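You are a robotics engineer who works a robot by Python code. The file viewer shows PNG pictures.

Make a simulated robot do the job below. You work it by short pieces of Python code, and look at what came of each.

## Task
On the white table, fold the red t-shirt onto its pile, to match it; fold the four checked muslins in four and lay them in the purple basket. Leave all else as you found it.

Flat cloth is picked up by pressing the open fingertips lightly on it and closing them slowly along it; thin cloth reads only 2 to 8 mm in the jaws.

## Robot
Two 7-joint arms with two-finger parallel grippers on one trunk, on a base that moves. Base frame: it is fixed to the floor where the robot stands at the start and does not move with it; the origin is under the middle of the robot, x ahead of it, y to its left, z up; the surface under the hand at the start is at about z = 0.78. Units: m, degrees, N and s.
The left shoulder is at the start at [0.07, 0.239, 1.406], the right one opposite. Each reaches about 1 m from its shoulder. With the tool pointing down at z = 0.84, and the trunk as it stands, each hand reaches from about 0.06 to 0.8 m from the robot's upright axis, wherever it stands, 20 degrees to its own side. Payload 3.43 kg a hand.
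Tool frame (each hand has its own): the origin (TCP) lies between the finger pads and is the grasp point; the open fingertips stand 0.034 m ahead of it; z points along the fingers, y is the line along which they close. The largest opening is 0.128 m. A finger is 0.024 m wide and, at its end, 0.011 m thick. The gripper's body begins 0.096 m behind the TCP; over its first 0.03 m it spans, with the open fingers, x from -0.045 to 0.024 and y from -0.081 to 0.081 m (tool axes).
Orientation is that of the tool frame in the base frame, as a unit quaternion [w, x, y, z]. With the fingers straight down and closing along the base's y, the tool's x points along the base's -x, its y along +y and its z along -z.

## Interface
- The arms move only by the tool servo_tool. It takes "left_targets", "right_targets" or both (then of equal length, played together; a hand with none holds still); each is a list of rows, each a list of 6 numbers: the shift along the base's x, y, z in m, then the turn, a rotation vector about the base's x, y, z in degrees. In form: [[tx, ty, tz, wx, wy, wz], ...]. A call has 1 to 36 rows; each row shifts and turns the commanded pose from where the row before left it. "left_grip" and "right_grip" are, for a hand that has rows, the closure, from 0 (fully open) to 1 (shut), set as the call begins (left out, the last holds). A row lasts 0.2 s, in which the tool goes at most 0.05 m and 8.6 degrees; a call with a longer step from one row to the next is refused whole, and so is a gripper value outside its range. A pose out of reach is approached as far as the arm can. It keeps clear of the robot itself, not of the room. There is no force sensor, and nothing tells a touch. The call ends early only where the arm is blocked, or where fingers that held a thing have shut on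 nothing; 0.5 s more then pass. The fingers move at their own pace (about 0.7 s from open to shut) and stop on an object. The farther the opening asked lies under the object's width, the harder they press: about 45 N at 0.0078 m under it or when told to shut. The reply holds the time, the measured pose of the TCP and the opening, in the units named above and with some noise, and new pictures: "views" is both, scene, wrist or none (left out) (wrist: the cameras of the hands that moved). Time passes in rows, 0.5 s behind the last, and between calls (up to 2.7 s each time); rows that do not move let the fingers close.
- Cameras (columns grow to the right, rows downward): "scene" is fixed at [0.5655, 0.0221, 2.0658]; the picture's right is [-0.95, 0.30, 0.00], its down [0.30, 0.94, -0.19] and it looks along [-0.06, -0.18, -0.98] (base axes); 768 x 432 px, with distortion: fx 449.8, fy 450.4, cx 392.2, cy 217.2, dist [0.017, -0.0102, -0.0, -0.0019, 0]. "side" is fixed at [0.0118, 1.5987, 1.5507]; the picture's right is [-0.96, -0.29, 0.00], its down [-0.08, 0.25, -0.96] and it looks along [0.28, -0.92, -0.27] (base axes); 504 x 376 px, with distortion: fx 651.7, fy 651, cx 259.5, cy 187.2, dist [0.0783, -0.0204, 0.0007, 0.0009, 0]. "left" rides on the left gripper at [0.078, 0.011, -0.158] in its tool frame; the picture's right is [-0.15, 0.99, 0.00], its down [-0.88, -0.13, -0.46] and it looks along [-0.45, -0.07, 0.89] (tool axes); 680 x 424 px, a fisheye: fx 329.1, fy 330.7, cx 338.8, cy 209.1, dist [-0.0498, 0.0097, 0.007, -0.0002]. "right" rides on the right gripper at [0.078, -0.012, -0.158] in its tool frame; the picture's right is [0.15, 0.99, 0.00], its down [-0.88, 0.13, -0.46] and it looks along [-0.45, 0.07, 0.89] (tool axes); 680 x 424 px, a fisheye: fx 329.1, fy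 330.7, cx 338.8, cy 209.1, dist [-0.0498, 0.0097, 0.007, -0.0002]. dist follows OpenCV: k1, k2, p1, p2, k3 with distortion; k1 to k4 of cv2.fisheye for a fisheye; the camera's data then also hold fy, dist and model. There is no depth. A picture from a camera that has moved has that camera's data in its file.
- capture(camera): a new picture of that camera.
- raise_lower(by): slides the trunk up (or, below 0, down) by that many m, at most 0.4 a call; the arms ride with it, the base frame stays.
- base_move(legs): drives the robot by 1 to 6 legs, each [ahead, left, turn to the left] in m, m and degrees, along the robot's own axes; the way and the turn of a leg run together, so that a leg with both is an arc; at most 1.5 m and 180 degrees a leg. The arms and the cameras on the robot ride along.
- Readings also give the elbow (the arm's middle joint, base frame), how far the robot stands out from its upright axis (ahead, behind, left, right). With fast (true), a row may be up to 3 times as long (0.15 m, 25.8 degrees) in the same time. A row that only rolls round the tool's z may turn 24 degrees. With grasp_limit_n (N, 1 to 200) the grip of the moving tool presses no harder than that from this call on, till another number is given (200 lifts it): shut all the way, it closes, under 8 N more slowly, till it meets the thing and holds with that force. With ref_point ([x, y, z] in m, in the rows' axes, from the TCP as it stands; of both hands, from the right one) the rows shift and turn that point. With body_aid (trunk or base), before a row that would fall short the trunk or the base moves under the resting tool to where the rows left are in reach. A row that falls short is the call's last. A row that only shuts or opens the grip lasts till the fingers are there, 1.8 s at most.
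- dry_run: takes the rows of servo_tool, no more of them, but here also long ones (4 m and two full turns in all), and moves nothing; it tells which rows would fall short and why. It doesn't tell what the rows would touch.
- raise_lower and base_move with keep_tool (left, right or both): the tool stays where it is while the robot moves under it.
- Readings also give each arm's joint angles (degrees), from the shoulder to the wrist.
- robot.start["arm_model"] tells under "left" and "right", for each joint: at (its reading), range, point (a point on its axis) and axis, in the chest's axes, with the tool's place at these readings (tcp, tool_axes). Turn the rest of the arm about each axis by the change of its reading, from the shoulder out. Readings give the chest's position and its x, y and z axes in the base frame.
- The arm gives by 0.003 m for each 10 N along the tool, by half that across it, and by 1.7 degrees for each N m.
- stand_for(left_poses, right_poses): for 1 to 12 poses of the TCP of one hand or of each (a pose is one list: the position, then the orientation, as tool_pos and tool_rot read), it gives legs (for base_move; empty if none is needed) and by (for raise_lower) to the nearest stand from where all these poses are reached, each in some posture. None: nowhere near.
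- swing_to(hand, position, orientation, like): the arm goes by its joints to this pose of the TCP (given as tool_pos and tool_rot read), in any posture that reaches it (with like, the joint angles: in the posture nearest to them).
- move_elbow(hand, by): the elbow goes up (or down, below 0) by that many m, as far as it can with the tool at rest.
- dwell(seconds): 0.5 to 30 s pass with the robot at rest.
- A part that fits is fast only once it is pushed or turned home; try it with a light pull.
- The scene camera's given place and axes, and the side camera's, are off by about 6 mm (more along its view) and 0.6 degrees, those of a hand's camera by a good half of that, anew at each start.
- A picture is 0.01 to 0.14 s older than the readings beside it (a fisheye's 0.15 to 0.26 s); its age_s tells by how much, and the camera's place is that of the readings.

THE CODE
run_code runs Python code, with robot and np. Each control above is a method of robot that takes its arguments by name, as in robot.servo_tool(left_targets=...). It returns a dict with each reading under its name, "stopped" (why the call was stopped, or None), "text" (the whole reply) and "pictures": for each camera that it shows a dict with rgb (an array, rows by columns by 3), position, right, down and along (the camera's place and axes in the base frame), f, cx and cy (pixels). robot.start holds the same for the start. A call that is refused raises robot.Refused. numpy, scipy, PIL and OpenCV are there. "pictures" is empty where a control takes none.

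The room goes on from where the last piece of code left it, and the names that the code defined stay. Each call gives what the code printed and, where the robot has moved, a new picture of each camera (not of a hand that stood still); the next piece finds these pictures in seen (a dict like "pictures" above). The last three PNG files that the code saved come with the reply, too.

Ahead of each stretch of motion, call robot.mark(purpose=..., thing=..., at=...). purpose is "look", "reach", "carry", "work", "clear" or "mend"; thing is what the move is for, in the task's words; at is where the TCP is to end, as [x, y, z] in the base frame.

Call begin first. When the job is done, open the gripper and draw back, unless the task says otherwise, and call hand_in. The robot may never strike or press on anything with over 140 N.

Request:
begin()

```text
The code runs in /workdir/runs/start0.
time_s: 0.0
left_tool_pos: [0.4775, 0.2113, 1.4241]
left_tool_rot: [-0.002, 0.001, 1.0, -0.001]
left_width: 0.1281
left_joint angles: [122.7, 44.3, -90.4, 113.8, 120.9, -100.5, 72.2]
left_elbow: [0.347, 0.515, 1.583]
right_tool_pos: [0.3163, -0.1751, 1.4548]
right_tool_rot: [-0.001, 0.0, 1.0, 0.0]
right_width: 0.1281
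right_joint angles: [-8.1, 146.0, 49.2, 132.0, -29.5, 72.1, -118.1]
right_elbow: [0.143, -0.458, 1.768]
trunk travel left (down, up): [-0.886, 0.054]
robot x, y, heading: [-0.0022, -0.0001, -0.2]
stands out: [0.53, 0.3, 0.58, 0.54]
chest position: [0.0039, 0.0003, 1.4052]
chest axes: [[1.0, 0.0, -0.0028], [0.0, 1.0, -0.0002], [0.0028, 0.0002, 1.0]]
at 0 s; pictures: scene, right, left, side
```

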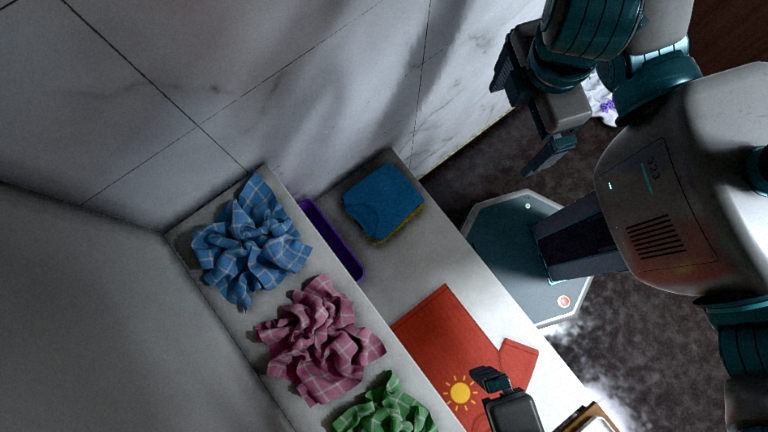

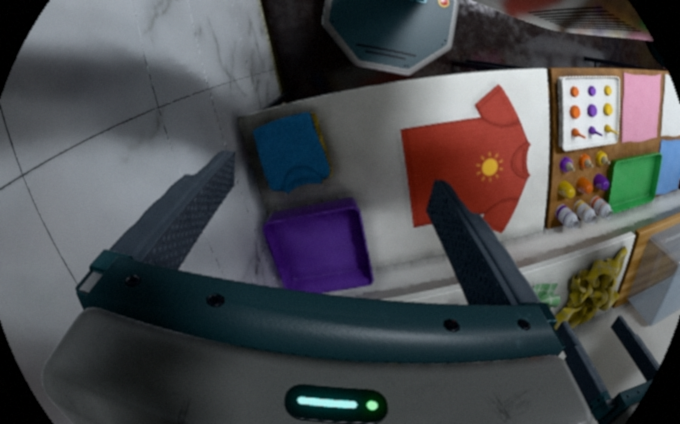

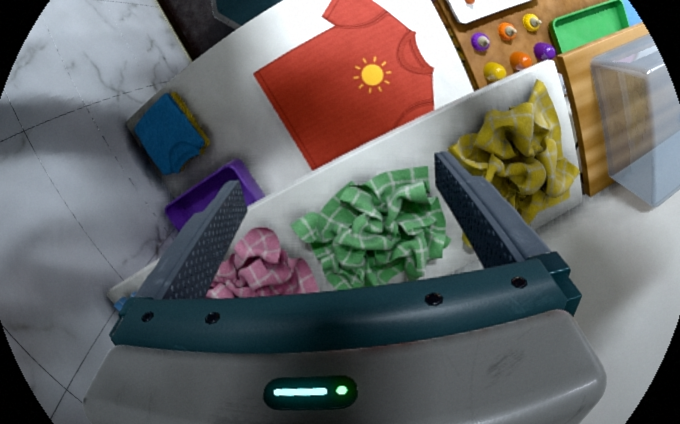

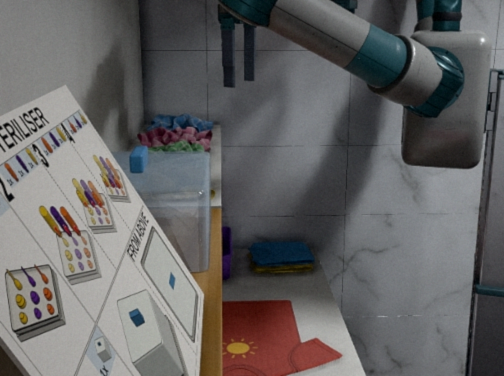

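```python
import os, cv2, json
from PIL import Image
print(os.getcwd())
S=robot.start
print(S.keys())
for k,v in S['pictures'].items():
    print(k,{a:(b if a!='rgb' else b.shape) for a,b in v.items()})
print(S['arm_model'])
print(S['text'])
def save(img,name,scale=1,crop=None,gamma=1.0):
    a=img
    if crop: a=a[crop[1]:crop[3],crop[0]:crop[2]]
    if gamma!=1: a=(255*(a/255.0)**gamma).astype(np.uint8)
    if scale!=1: a=cv2.resize(a,None,fx=scale,fy=scale,interpolation=cv2.INTER_CUBIC)
    Image.fromarray(a).save(name)
P0=S['pictures']
save(P0['scene']['rgb'],'s.png',2,gamma=0.7)
save(P0['right']['rgb'],'r.png',2,gamma=0.7)
save(P0['left']['rgb'],'l.png',2,gamma=0.8)
```

```text
/workdir/runs/start0
dict_keys(['stopped', 'text', 'time_s', 'left_tool_pos', 'left_tool_rot', 'left_width', 'left_joint angles', 'left_elbow', 'right_tool_pos', 'right_tool_rot', 'right_width', 'right_joint angles', 'right_elbow', 'trunk travel left (down, up)', 'robot x, y, heading', 'stands out', 'chest position', 'chest axes', 'pictures', 'arm_model'])
scene {'position': array([0.5655, 0.0221, 2.0658]), 'right': array([-0.9533,  0.3021,  0.    ]), 'down': array([ 0.2967,  0.9365, -0.1871]), 'along': array([-0.0565, -0.1783, -0.9823]), 'f': 449.8, 'cx': 392.2, 'cy': 217.2, 'fy': 450.4, 'dist': array([ 0.017 , -0.0102, -0.    , -0.0019,  0.    ]), 'model': 'radial', 'age_s': 0.102, 'rgb': (432, 768, 3)}
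right {'position': array([ 0.2396, -0.1861,  1.6139]), 'right': array([-1.470e-01,  9.891e-01,  6.000e-04]), 'down': array([0.8809, 0.1306, 0.455 ]), 'along': array([ 0.45  ,  0.0674, -0.8905]), 'f': 329.1, 'cx': 338.8, 'cy': 209.1, 'fy': 330.7, 'dist': array([-0.0498,  0.0097,  0.007 , -0.0002]), 'model': 'fisheye', 'age_s': 0.171, 'rgb': (424, 680, 3)}
left {'position': array([0.4002, 0.2241, 1.5824]), 'right': array([ 0.1477,  0.9891, -0.0016]), 'down': array([ 0.8815, -0.1308,  0.4537]), 'along': array([ 0.4485, -0.0684, -0.8911]), 'f': 329.1, 'cx': 338.8, 'cy': 209.1, 'fy': 330.7, 'dist': array([-0.0498,  0.0097,  0.007 , -0.0002]), 'model': 'fisheye', 'age_s': 0.222, 'rgb': (424, 680, 3)}
side {'position': array([0.0118, 1.5987, 1.5507]), 'right': array([-0.9575, -0.2883,  0.    ]), 'down': array([-0.0764,  0.2538, -0.9642]), 'along': array([ 0.278 , -0.9233, -0.2651]), 'f': 651.7, 'cx': 259.5, 'cy': 187.2, 'fy': 651.0, 'dist': array([ 0.0783, -0.0204,  0.0007,  0.0009,  0.    ]), 'model': 'radial', 'age_s': 0.082, 'rgb': (376, 504, 3)}
{'left': {'at': [122.71, 44.27, -90.4, 113.75, 120.88, -100.53, 72.25], 'range': [[-66.0, 170.0], [-23.0, 147.0], [-147.0, 147.0], [2.0, 144.0], [-164.0, 164.0], [-115.0, 115.0], [-172.0, 172.0]], 'point': [[0.0661, 0.163, 0.0006], [0.0661, 0.2391, 0.0006], [0.1433, 0.3288, 0.0506], [0.3429, 0.5148, 0.1793], [0.4007, 0.4253, 0.2158], [0.4689, 0.2109, 0.258], [0.469, 0.2109, 0.203]], 'axis': [[0.0, -1.0, -0.0002], [-0.5428, -0.0002, 0.8399], [-0.6014, -0.698, -0.3888], [0.5387, 0.0052, -0.8425], [-0.2978, 0.9366, -0.1847], [-0.9529, -0.3034, -0.0019], [-0.0024, 0.0012, 1.0]], 'slides': [False, False, False, False, False, False, False], 'tcp': [0.4695, 0.2106, 0.022], 'tool_axes': [[-1.0, 0.0016, -0.0024], [0.0016, 1.0, -0.0012], [0.0024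, -0.0012, -1.0]]}, 'right': {'at': [-8.08, 146.01, 49.17, 131.95, -29.51, 72.15, -118.05], 'range': [[-66.0, 170.0], [-23.0, 147.0], [-147.0, 147.0], [2.0, 144.0], [-164.0, 164.0], [-115.0, 115.0], [-172.0, 172.0]], 'point': [[0.0661, -0.1636, 0.0005], [0.0661, -0.2398, 0.0005], [0.0807, -0.3116, 0.106], [0.1381, -0.4588, 0.363], [0.2046, -0.3682, 0.3573], [0.3072, -0.1759, 0.2877], [0.3075, -0.1758, 0.2327]], 'axis': [[0.0, -1.0, -0.0002], [-0.9905, 0.0, 0.1378], [0.1143, -0.5592, 0.8211], [-0.699, 0.5421, 0.4664], [0.4486, 0.8403, -0.3043], [-0.8826, 0.47, -0.0032], [0.0039, 0.0006, -1.0]], 'slides': [False, False, False, False, False, False, False], 'tcp': [0.3082, -0.1757, 0.0517], 'tool_axes': [[-1.0, -0.0003, -0.0039], [-0.0003, 1.0, 0.0006], [0.0039, 0.0006, -1.0]]}}
time_s: 0.0
left_tool_pos: [0.4775, 0.2113, 1.4241]
left_tool_rot: [-0.002, 0.001, 1.0, -0.001]
left_width: 0.1281
left_joint angles: [122.7, 44.3, -90.4, 113.8, 120.9, -100.5, 72.2]
left_elbow: [0.347, 0.515, 1.583]
right_tool_pos: [0.3163, -0.1751, 1.4548]
right_tool_rot: [-0.001, 0.0, 1.0, 0.0]
right_width: 0.1281
right_joint angles: [-8.1, 146.0, 49.2, 132.0, -29.5, 72.1, -118.1]
right_elbow: [0.143, -0.458, 1.768]
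trunk travel left (down, up): [-0.886, 0.054]
robot x, y, heading: [-0.0022, -0.0001, -0.2]
stands out: [0.53, 0.3, 0.58, 0.54]
chest position: [0.0039, 0.0003, 1.4052]
chest axes: [[1.0, 0.0, -0.0028], [0.0, 1.0, -0.0002], [0.0028, 0.0002, 1.0]]
at 0 s; pictures: s.png, r.png, l.png
```

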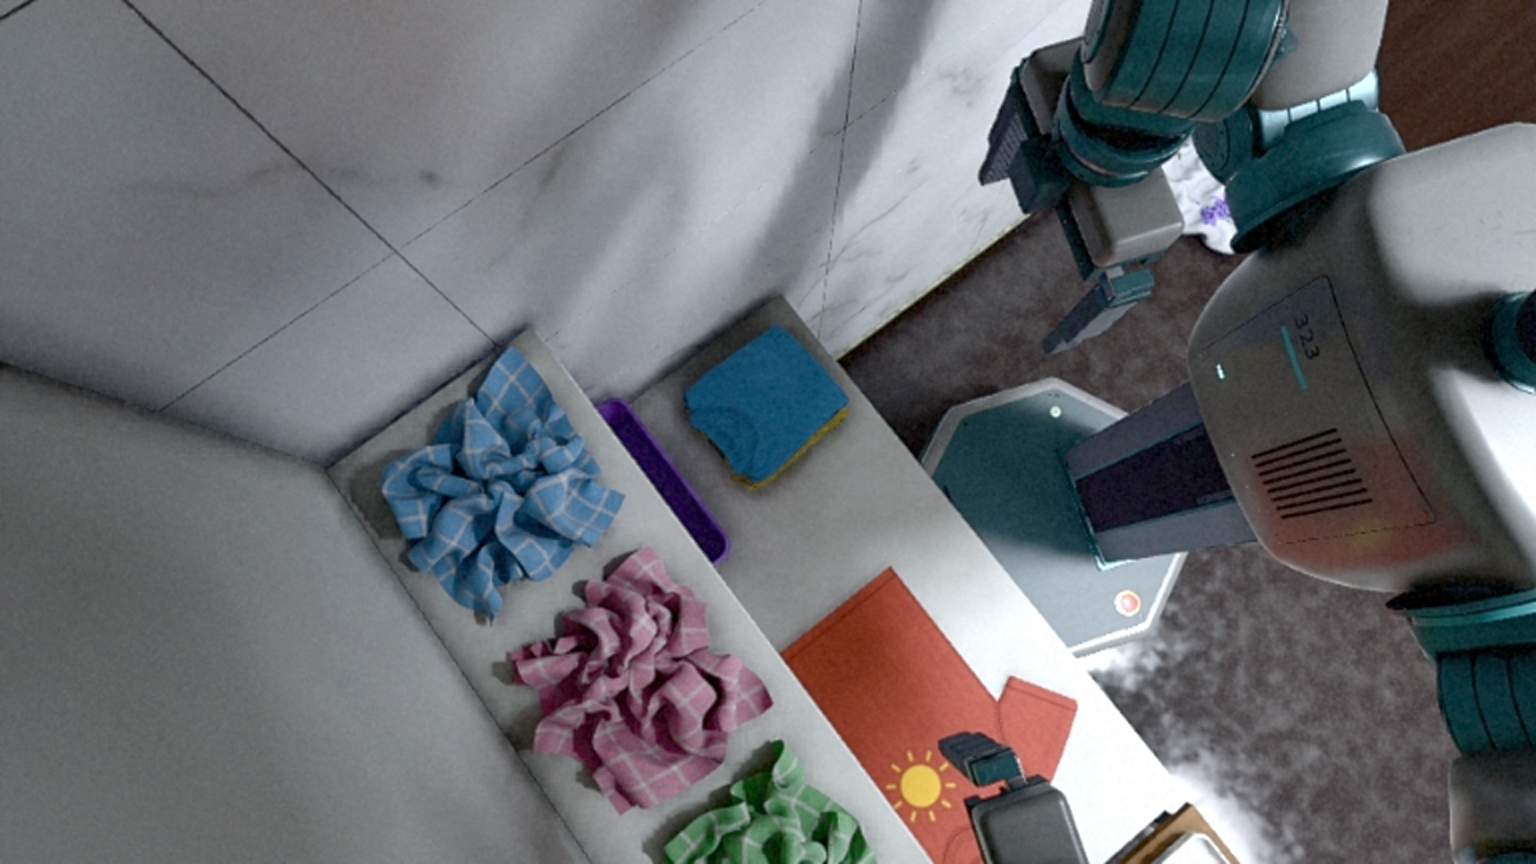

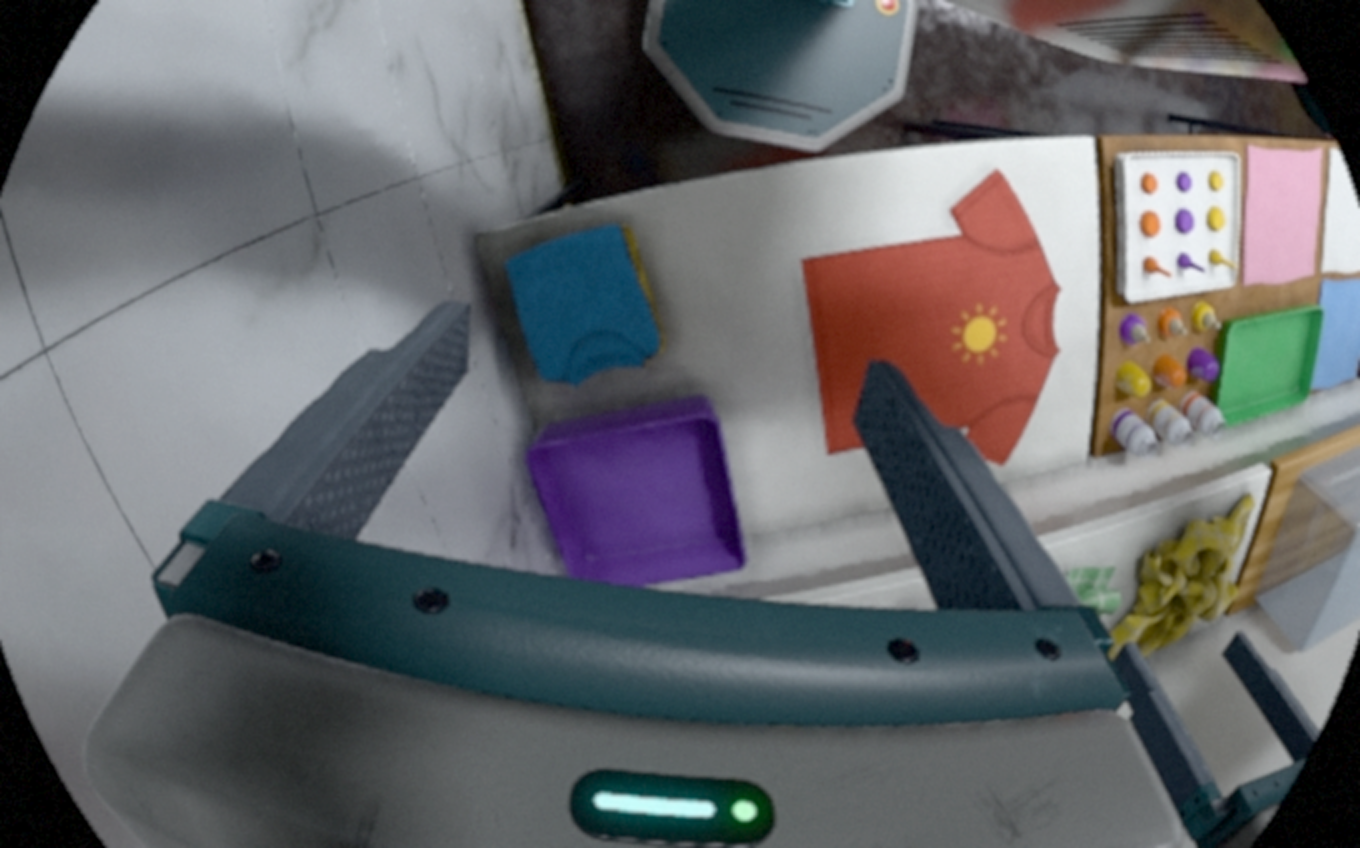

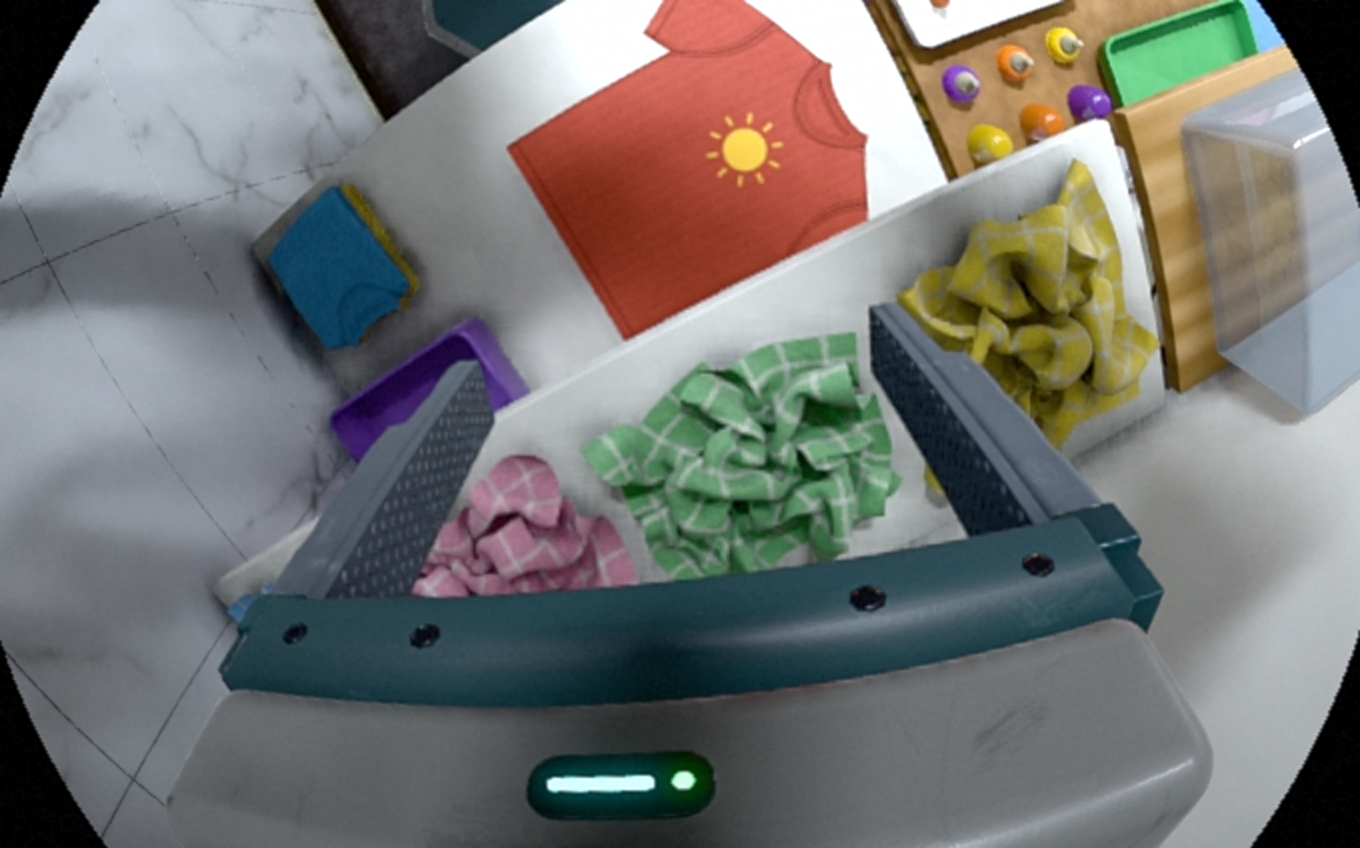

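```python
from scipy.spatial.transform import Rotation as Rot
def Kof(c): return np.array([[c['f'],0,c['cx']],[0,c.get('fy',c['f']),c['cy']],[0,0,1.0]])
def Rof(c):
    R=np.array([c['right'],c['down'],c['along']],float)
    u,s,vt=np.linalg.svd(R); return u@vt
def rays(c,uv):
    uv=np.array(uv,float).reshape(-1,1,2)
    if c['model']=='fisheye':
        n=cv2.fisheye.undistortPoints(uv,Kof(c),np.array(c['dist'],float).reshape(4,1))
    else:
        n=cv2.undistortPoints(uv,Kof(c),np.array(c['dist'],float))
    n=n.reshape(-1,2); d=np.c_[n,np.ones(len(n))]@Rof(c)
    return d/np.linalg.norm(d,axis=1)[:,None]
def onz(c,uv,z):
    d=rays(c,uv); p=np.array(c['position'],float)
    t=(z-p[2])/d[:,2]; r=p+t[:,None]*d
    return r[0] if np.ndim(uv)==1 else r
def proj(c,P):
    P=np.array(P,float); one=P.ndim==1; P=P.reshape(-1,3)
    X=(P-np.array(c['position']))@Rof(c).T
    if c['model']=='fisheye':
        r=np.hypot(X[:,0],X[:,1]); th=np.arctan2(r,X[:,2]); k=c['dist']
        td=th*(1+k[0]*th**2+k[1]*th**4+k[2]*th**6+k[3]*th**8)
        s=td/np.maximum(r,1e-9); x=X[:,0]*s; y=X[:,1]*s
    else:
        k1,k2,p1,p2,k3=c['dist']; a=X[:,0]/X[:,2]; b=X[:,1]/X[:,2]; r2=a*a+b*b
        r2=np.minimum(r2,4)
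        g=1+k1*r2+k2*r2**2+k3*r2**3
        x=a*g+2*p1*a*b+p2*(r2+2*a*a); y=b*g+p1*(r2+2*b*b)+2*p2*a*b
    uv=np.c_[c['f']*x+c['cx'],c.get('fy',c['f'])*y+c['cy']]
    return uv[0] if one else uv
def tri(*obs):
    A=np.zeros((3,3));b=np.zeros(3);L=[]
    for c,uv in obs:
        d=rays(c,uv)[0]; p=np.array(c['position']); M=np.eye(3)-np.outer(d,d); A+=M;b+=M@p;L.append((M,p))
    X=np.linalg.solve(A,b)
    return X.round(4),[round(float(np.linalg.norm(M@(X-p))),4) for M,p in L]
sc,rc,lc,sd=P0['scene'],P0['right'],P0['left'],P0['side']
h=lambda u,v:(u/2-0.25,v/2-0.25)
print('sun',tri((sc,h(921,787)),(rc,h(979,334)),(lc,h(745,150)),(sd,(237,348))))
print('hem near',tri((sc,h(891,567)),(rc,h(803,260)),(lc,h(508,149)),(sd,(290,300))))
print('hem far',tri((rc,h(829,453)),(lc,h(626,339))))
print('sleeve near',tri((sc,h(1077,701)),(rc,h(998,170)),(sd,(342,355))))
print('sleeve near2',tri((sc,h(1011,676)),(rc,h(951,210)),(lc,h(645,32))))
print('table corner',tri((sc,h(782,295)),(rc,h(476,235)),(lc,h(252,246))))
print('shelf corner right',tri((sc,h(530,328)),(sd,(219,123))))
print('shelf corner left', tri((rc,h(1270,465)),(lc,h(1106,121))))
print('green corner', tri((sc,h(780,741)),(lc,h(584,450))))
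print('pile c1', tri((sc,h(776,325)),(rc,h(506,265)),(lc,h(268,258))))
print('pile c2', tri((sc,h(848,400)),(rc,h(622,225)),(lc,h(336,186))))
print('basket', tri((sc,h(728,555)),(rc,h(708,398)),(lc,h(478,320))))
print('basket', tri((sc,h(612,399)),(rc,h(531,445)),(lc,h(332,415))))
save(P0['side']['rgb'],'d.png',3,gamma=0.7)
```

```text
sun (array([0.4604, 0.2968, 0.7805]), [0.0086, 0.0061, 0.002, 0.0023])
hem near (array([0.4063, 0.0099, 0.7808]), [0.0054, 0.0054, 0.0023, 0.003])
hem far (array([0.6843, 0.1109, 0.7749]), [0.0028, 0.0028])
sleeve near (array([0.2206, 0.2584, 0.7815]), [0.0061, 0.0055, 0.0026])
sleeve near2 (array([0.295 , 0.2017, 0.7723]), [0.0058, 0.0032, 0.003])
table corner (array([ 0.4332, -0.426 ,  0.7633]), [0.0058, 0.0062, 0.0027])
shelf corner right (array([ 0.7237, -0.3159,  1.2007]), [0.0019, 0.0019])
shelf corner left (array([0.4139, 0.5158, 1.1927]), [0.0023, 0.0023])
green corner (array([0.604 , 0.1327, 1.2084]), [0.0028, 0.0028])
pile c1 (array([ 0.4587, -0.371 ,  0.8034]), [0.005, 0.0067, 0.002])
pile c2 (array([ 0.3926, -0.231 ,  0.7963]), [0.003, 0.0034, 0.0014])
basket (array([ 0.6226, -0.0791,  0.7746]), [0.0082, 0.0071, 0.0016])
basket (array([ 0.7069, -0.3256,  0.8267]), [0.0042, 0.002, 0.0056])
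at 0 s; pictures: d.png
```

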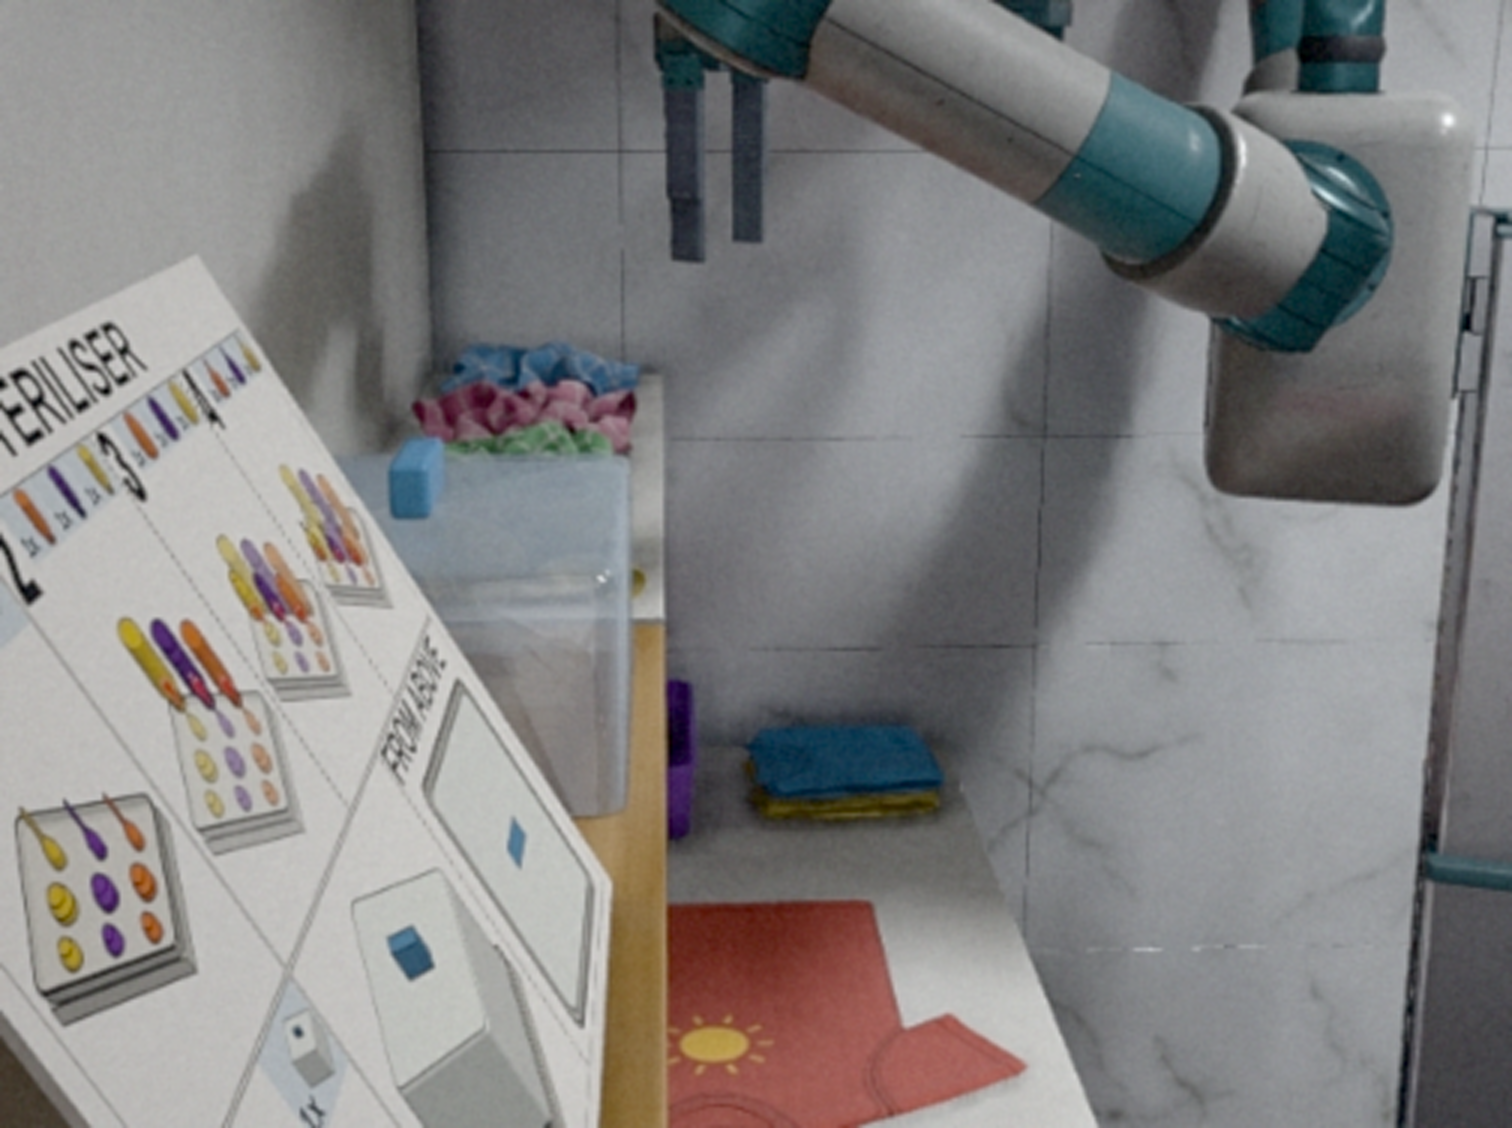

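```python
TH=np.radians(20.4)
U=np.array([np.cos(TH),np.sin(TH),0]);V=np.array([-np.sin(TH),np.cos(TH),0]);Z=np.array([0,0,1.0])
def W(u,v,z): return u*U+v*V+z*Z
def T(p):
    p=np.array(p,float); return np.stack([p@U,p@V,p[...,2]],-1)
def ortho(c,z,ur=(0.15,0.9),vr=(-0.65,0.55),res=0.001,gamma=0.8,grid=0.1):
    # picture: up = +u (away), left = +v
    us=np.arange(ur[1],ur[0],-res); vs=np.arange(vr[1],vr[0],-res)
    vv,uu=np.meshgrid(vs,us)
    P=uu.reshape(-1,1)*U+vv.reshape(-1,1)*V+z*Z
    uv=proj(c,P).astype(np.float32)
    img=cv2.remap(c['rgb'],uv[:,0].reshape(uu.shape),uv[:,1].reshape(uu.shape),cv2.INTER_CUBIC)
    img=(255*(img/255.0)**gamma).astype(np.uint8).copy()
    if grid:
        ov=img.copy()
        for u in np.arange(np.ceil(ur[0]/grid)*grid,ur[1],grid):
            r=int(round((ur[1]-u)/res)); cv2.line(ov,(0,r),(img.shape[1],r),(0,255,255),1); cv2.putText(img,'%.2f'%u,(2,r-3),0,0.45,(255,255,0),1);cv2.putText(ov,'%.2f'%u,(2,r-3),0,0.45,(255,255,0),1)
        for v in np.arange(np.ceil(vr[0]/grid)*grid,vr[1],grid):
            q=int(round((vr[1]-v)/res)); cv2.line(ov,(q,0),(q,img.shape[0]),(0,255,255),1); cv2.putText(img,'%.2f'%v,(q+2,12),0,0.45,(255,255,0),1);cv2.putText(ov,'%.2f'%v,(q+2,12),0,0.45,(255,255,0),1)
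        img=cv2.addWeighted(img,0.7,ov,0.3,0)
    return img
save(ortho(sc,0.78),'s.png');save(ortho(rc,0.78),'r.png');save(ortho(lc,0.78),'l.png')
```

```text
at 0 s; pictures: s.png, r.png, l.png
```

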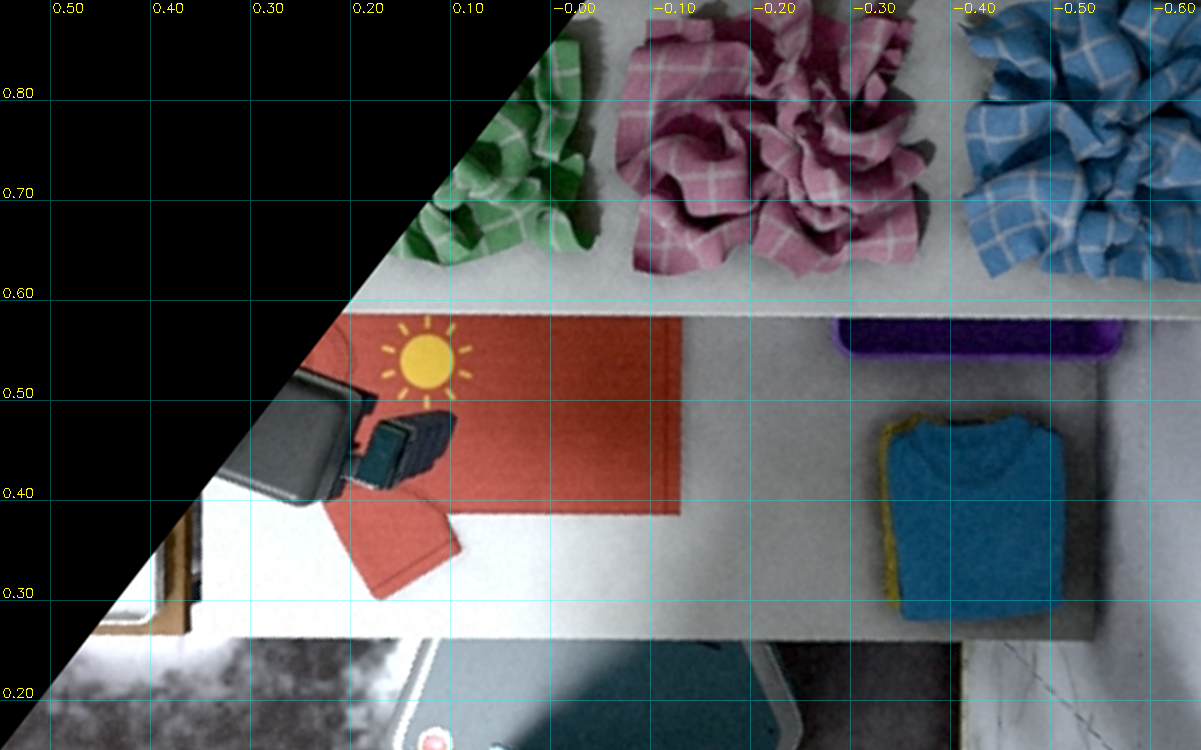

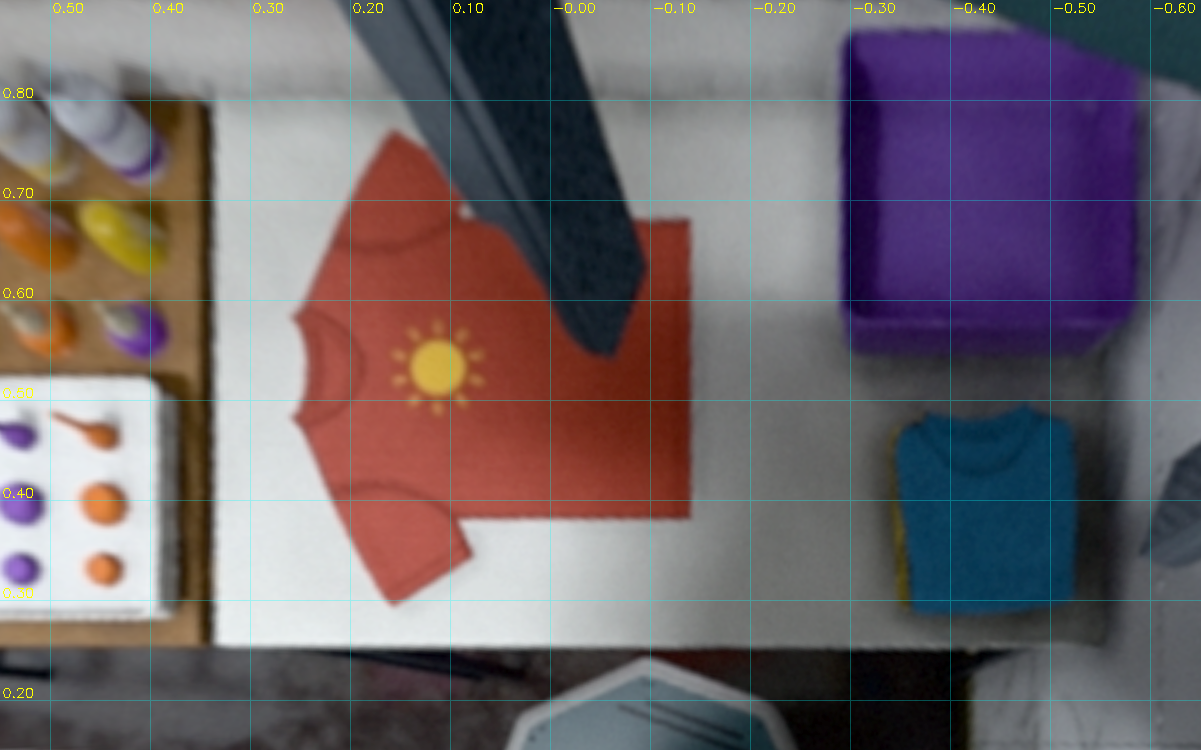

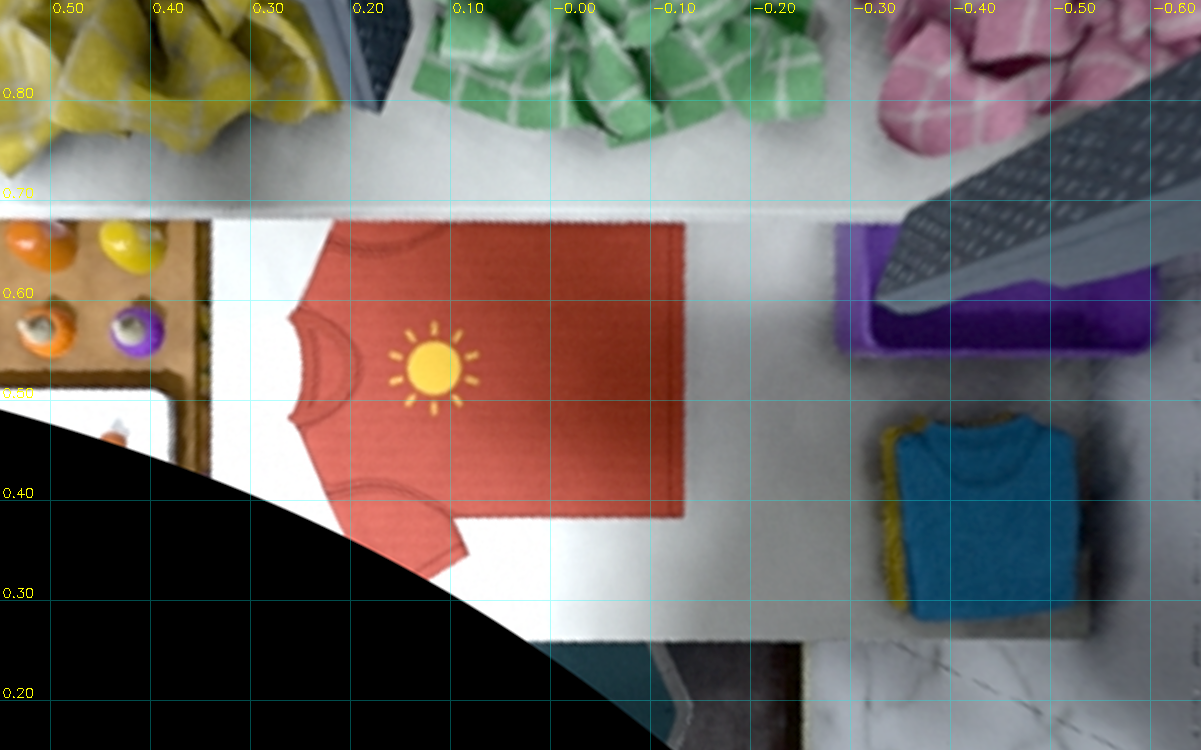

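```python
save(np.vstack([ortho(sc,1.21,ur=(0.5,0.9),vr=(-0.65,0.45),res=0.0008),ortho(lc,1.21,ur=(0.5,0.9),vr=(-0.65,0.45),res=0.0008)]),'s.png')
save(np.hstack([ortho(c,0.805,ur=(0.22,0.55),vr=(-0.6,-0.28),res=0.0006,gamma=0.55,grid=0.05) for c in (sc,rc,lc)]),'p.png')
save(sd['rgb'],'d.png',10,crop=(235,230,330,290),gamma=0.55)
```

```text
at 0 s; pictures: s.png, p.png, d.png
```

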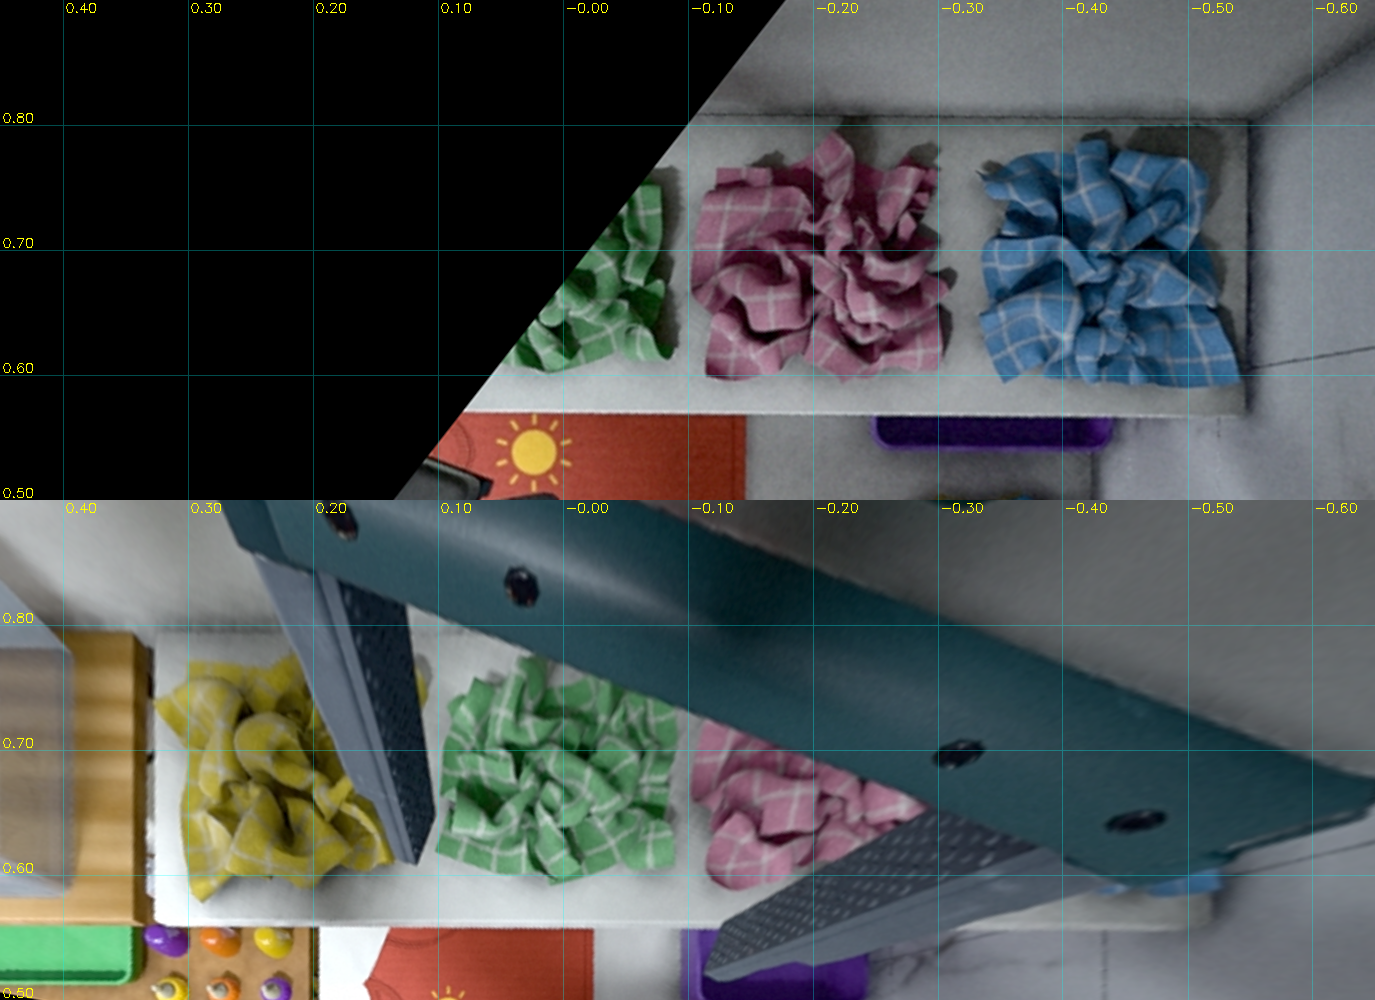

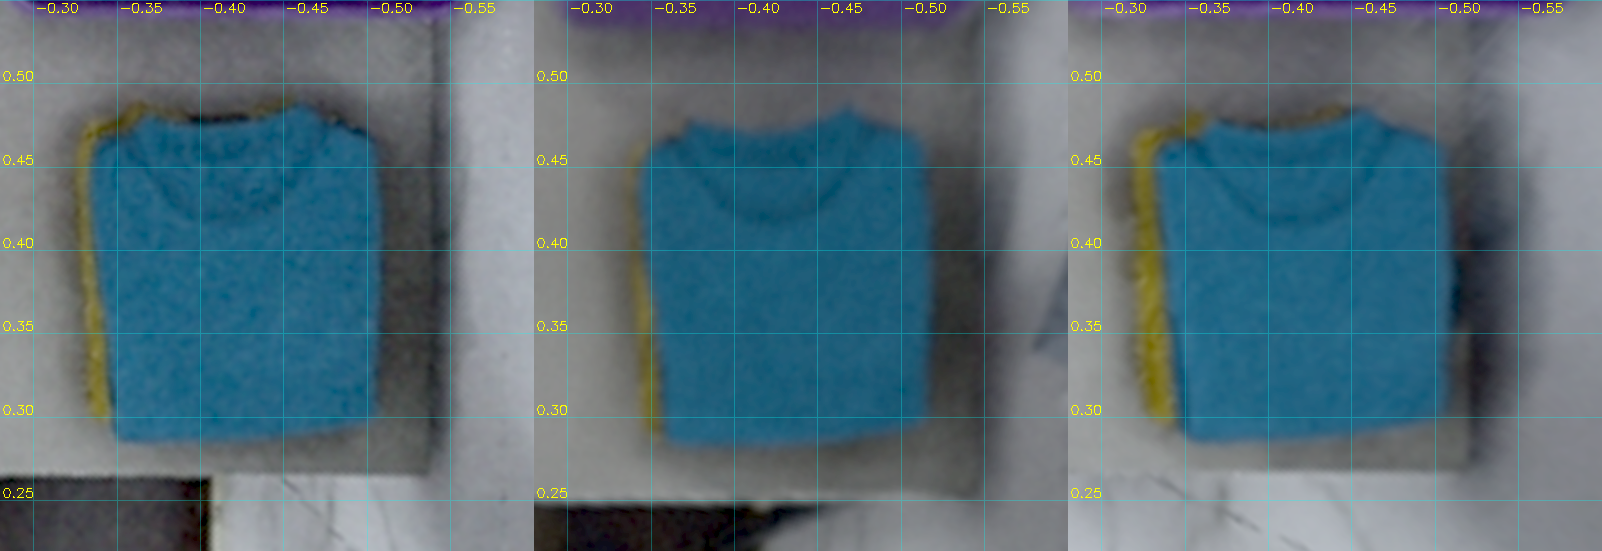

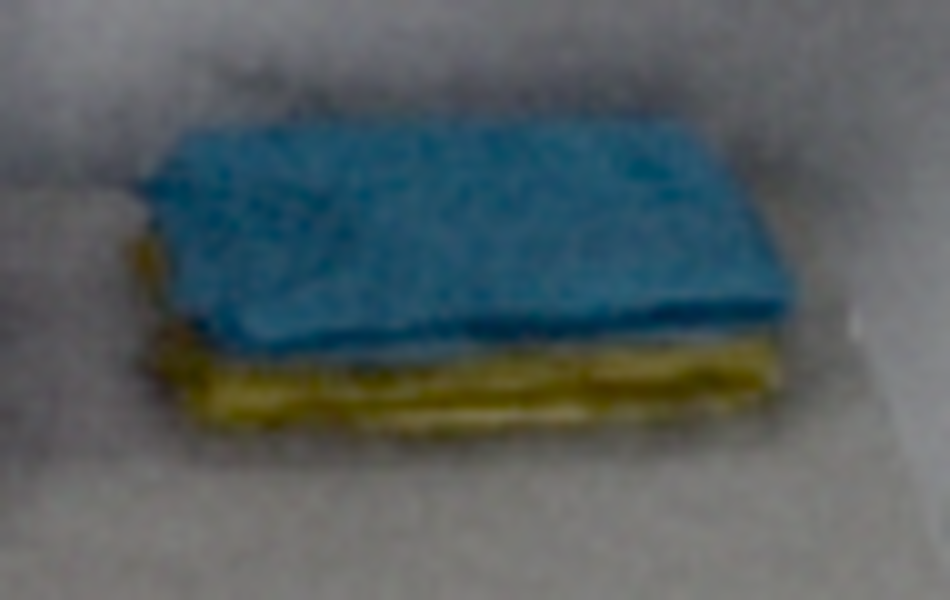

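```python
AM=S['arm_model']
def fk(hand,q):
    m=AM[hand]; R=np.eye(3); t=np.zeros(3); pts=[];axs=[]
    for i in range(7):
        p=np.array(m['point'][i]); a=np.array(m['axis'][i]); a=a/np.linalg.norm(a)
        pts.append(R@p+t); axs.append(R@a)
        Ri=Rot.from_rotvec(a*np.radians(q[i]-m['at'][i])).as_matrix()
        t=R@(p-Ri@p)+t; R=R@Ri
    return R@np.array(m['tcp'])+t, R@np.array(m['tool_axes']).T, np.array(pts), np.array(axs)
np.set_printoptions(precision=4,suppress=True,linewidth=160)
for hnd in('left','right'):
    p,R,pts,axs=fk(hnd,np.zeros(7)); print(hnd,p);print(R);print(pts);print(axs)
r=robot.dry_run(left_targets=[[-0.1,0,-0.1,0,0,0],[0,0,-0.3,0,0,0]])
print(r)
print([a for a in dir(robot) if not a.startswith('_')])
```

```text
left [ 0.0688  0.2394 -1.0004]
[[-1.      0.      0.0028]
 [ 0.      1.      0.0004]
 [-0.0028  0.0004 -1.    ]]
[[ 0.0661  0.163   0.0006]
 [ 0.0661  0.2391  0.0006]
 [ 0.0665  0.2392 -0.1279]
 [ 0.0999  0.2392 -0.4277]
 [ 0.0676  0.2393 -0.5355]
 [ 0.0682  0.2394 -0.7644]
 [ 0.0683  0.2394 -0.8194]]
[[ 0.     -1.     -0.0002]
 [ 1.     -0.      0.0028]
 [-0.0028 -0.0002  1.    ]
 [-0.     -1.     -0.0003]
 [-0.0029 -0.0003  1.    ]
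 [ 0.     -1.     -0.0004]
 [-0.0028 -0.0004  1.    ]]
right [ 0.0689 -0.2397 -1.0004]
[[-1.     -0.0001  0.0029]
 [-0.0001  1.      0.    ]
 [-0.0029  0.     -1.    ]]
[[ 0.0661 -0.1636  0.0005]
 [ 0.0661 -0.2398  0.0005]
 [ 0.0664 -0.2398 -0.1279]
 [ 0.1    -0.2397 -0.4278]
 [ 0.0677 -0.2397 -0.5355]
 [ 0.0683 -0.2397 -0.7643]
 [ 0.0683 -0.2397 -0.8193]]
[[ 0.     -1.     -0.0002]
 [-1.      0.     -0.0028]
 [ 0.0029  0.0002 -1.    ]
 [ 0.0001 -1.     -0.0001]
 [ 0.0029  0.0001 -1.    ]
 [ 0.     -1.     -0.0001]
 [ 0.0029  0.     -1.    ]]
{'stopped': None, 'text': 'left hand would fall short: row 2 (row 2: joint 4 at its end (1 is at the shoulder); short by 0.163 m and 0.0 degrees; another posture of the arm reaches the last pose; with body_aid the robot looks for a place from which the rows are in reach)', 'left hand would fall short': 'row 2 (row 2: joint 4 at its end (1 is at the shoulder); short by 0.163 m and 0.0 degrees; another posture of the arm reaches the last pose; with body_aid the robot looks for a place from which the rows are in reach)', 'pictures': {}}
['Refused', 'start']
at 0 s; pictures: scene, side
```

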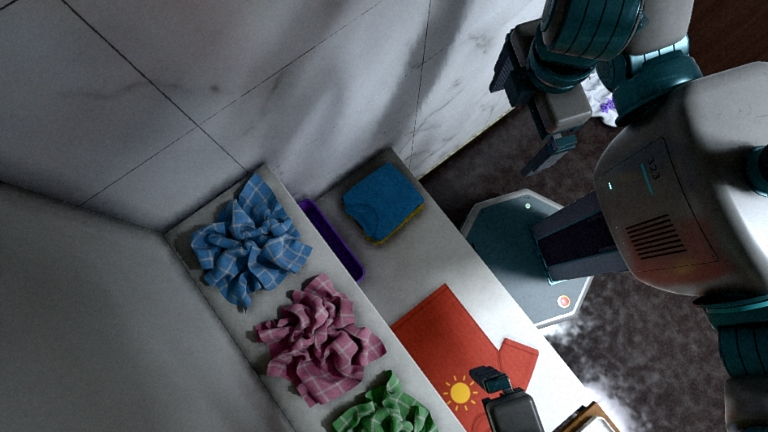

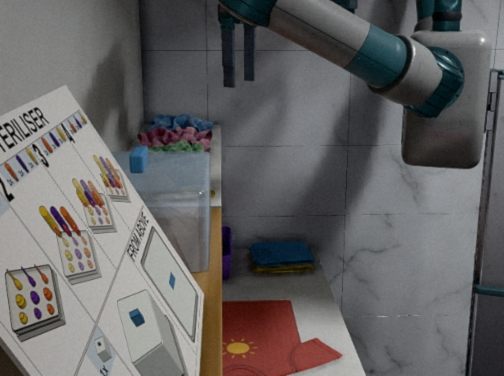

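```python
sc=seen['scene']
save(np.hstack([ortho(sc,0.0,ur=(-1.0,0.6),vr=(-0.9,0.9),res=0.0025,gamma=0.6,grid=0.2),ortho(rc,0.0,ur=(-1.0,0.6),vr=(-0.9,0.9),res=0.0025,gamma=0.6,grid=0.2)]),'s.png')
# basket rim
for z in (0.83,0.85,0.87):
    print(z,'right',T(onz(rc,[h(531,445),h(708,398),h(745,565),h(575,582)],z)).round(3).tolist())
    print(z,'left',T(onz(lc,[h(332,415),h(478,320)],z)).round(3).tolist())
    print(z,'scene',T(onz(sc,[h(612,399),h(730,548)],z)).round(3).tolist())
    print(z,'side',T(onz(sd,[(692/3,682/3),(692/3,765/3)],z)).round(3).tolist())
save(rc['rgb'],'r.png',5,crop=(230,180,480,320),gamma=0.7)
```

```text
0.83 right [[0.549, -0.549, 0.83], [0.53, -0.296, 0.83], [0.821, -0.291, 0.83], [0.802, -0.561, 0.83]]
0.83 left [[0.543, -0.548, 0.83], [0.548, -0.267, 0.83]]
0.83 scene [[0.553, -0.552, 0.83], [0.549, -0.284, 0.83]]
0.83 side [[0.533, -0.613, 0.83], [0.538, -0.355, 0.83]]
0.85 right [[0.539, -0.542, 0.85], [0.521, -0.295, 0.85], [0.804, -0.291, 0.85], [0.785, -0.553, 0.85]]
0.85 left [[0.541, -0.532, 0.85], [0.545, -0.258, 0.85]]
0.85 scene [[0.553, -0.546, 0.85], [0.548, -0.283, 0.85]]
0.85 side [[0.534, -0.554, 0.85], [0.539, -0.304, 0.85]]
0.87 right [[0.529, -0.534, 0.87], [0.511, -0.294, 0.87], [0.787, -0.29, 0.87], [0.769, -0.545, 0.87]]
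0.87 left [[0.538, -0.515, 0.87], [0.543, -0.249, 0.87]]
0.87 scene [[0.553, -0.54, 0.87], [0.548, -0.281, 0.87]]
0.87 side [[0.535, -0.496, 0.87], [0.54, -0.252, 0.87]]
at 0 s; pictures: s.png, r.png
```

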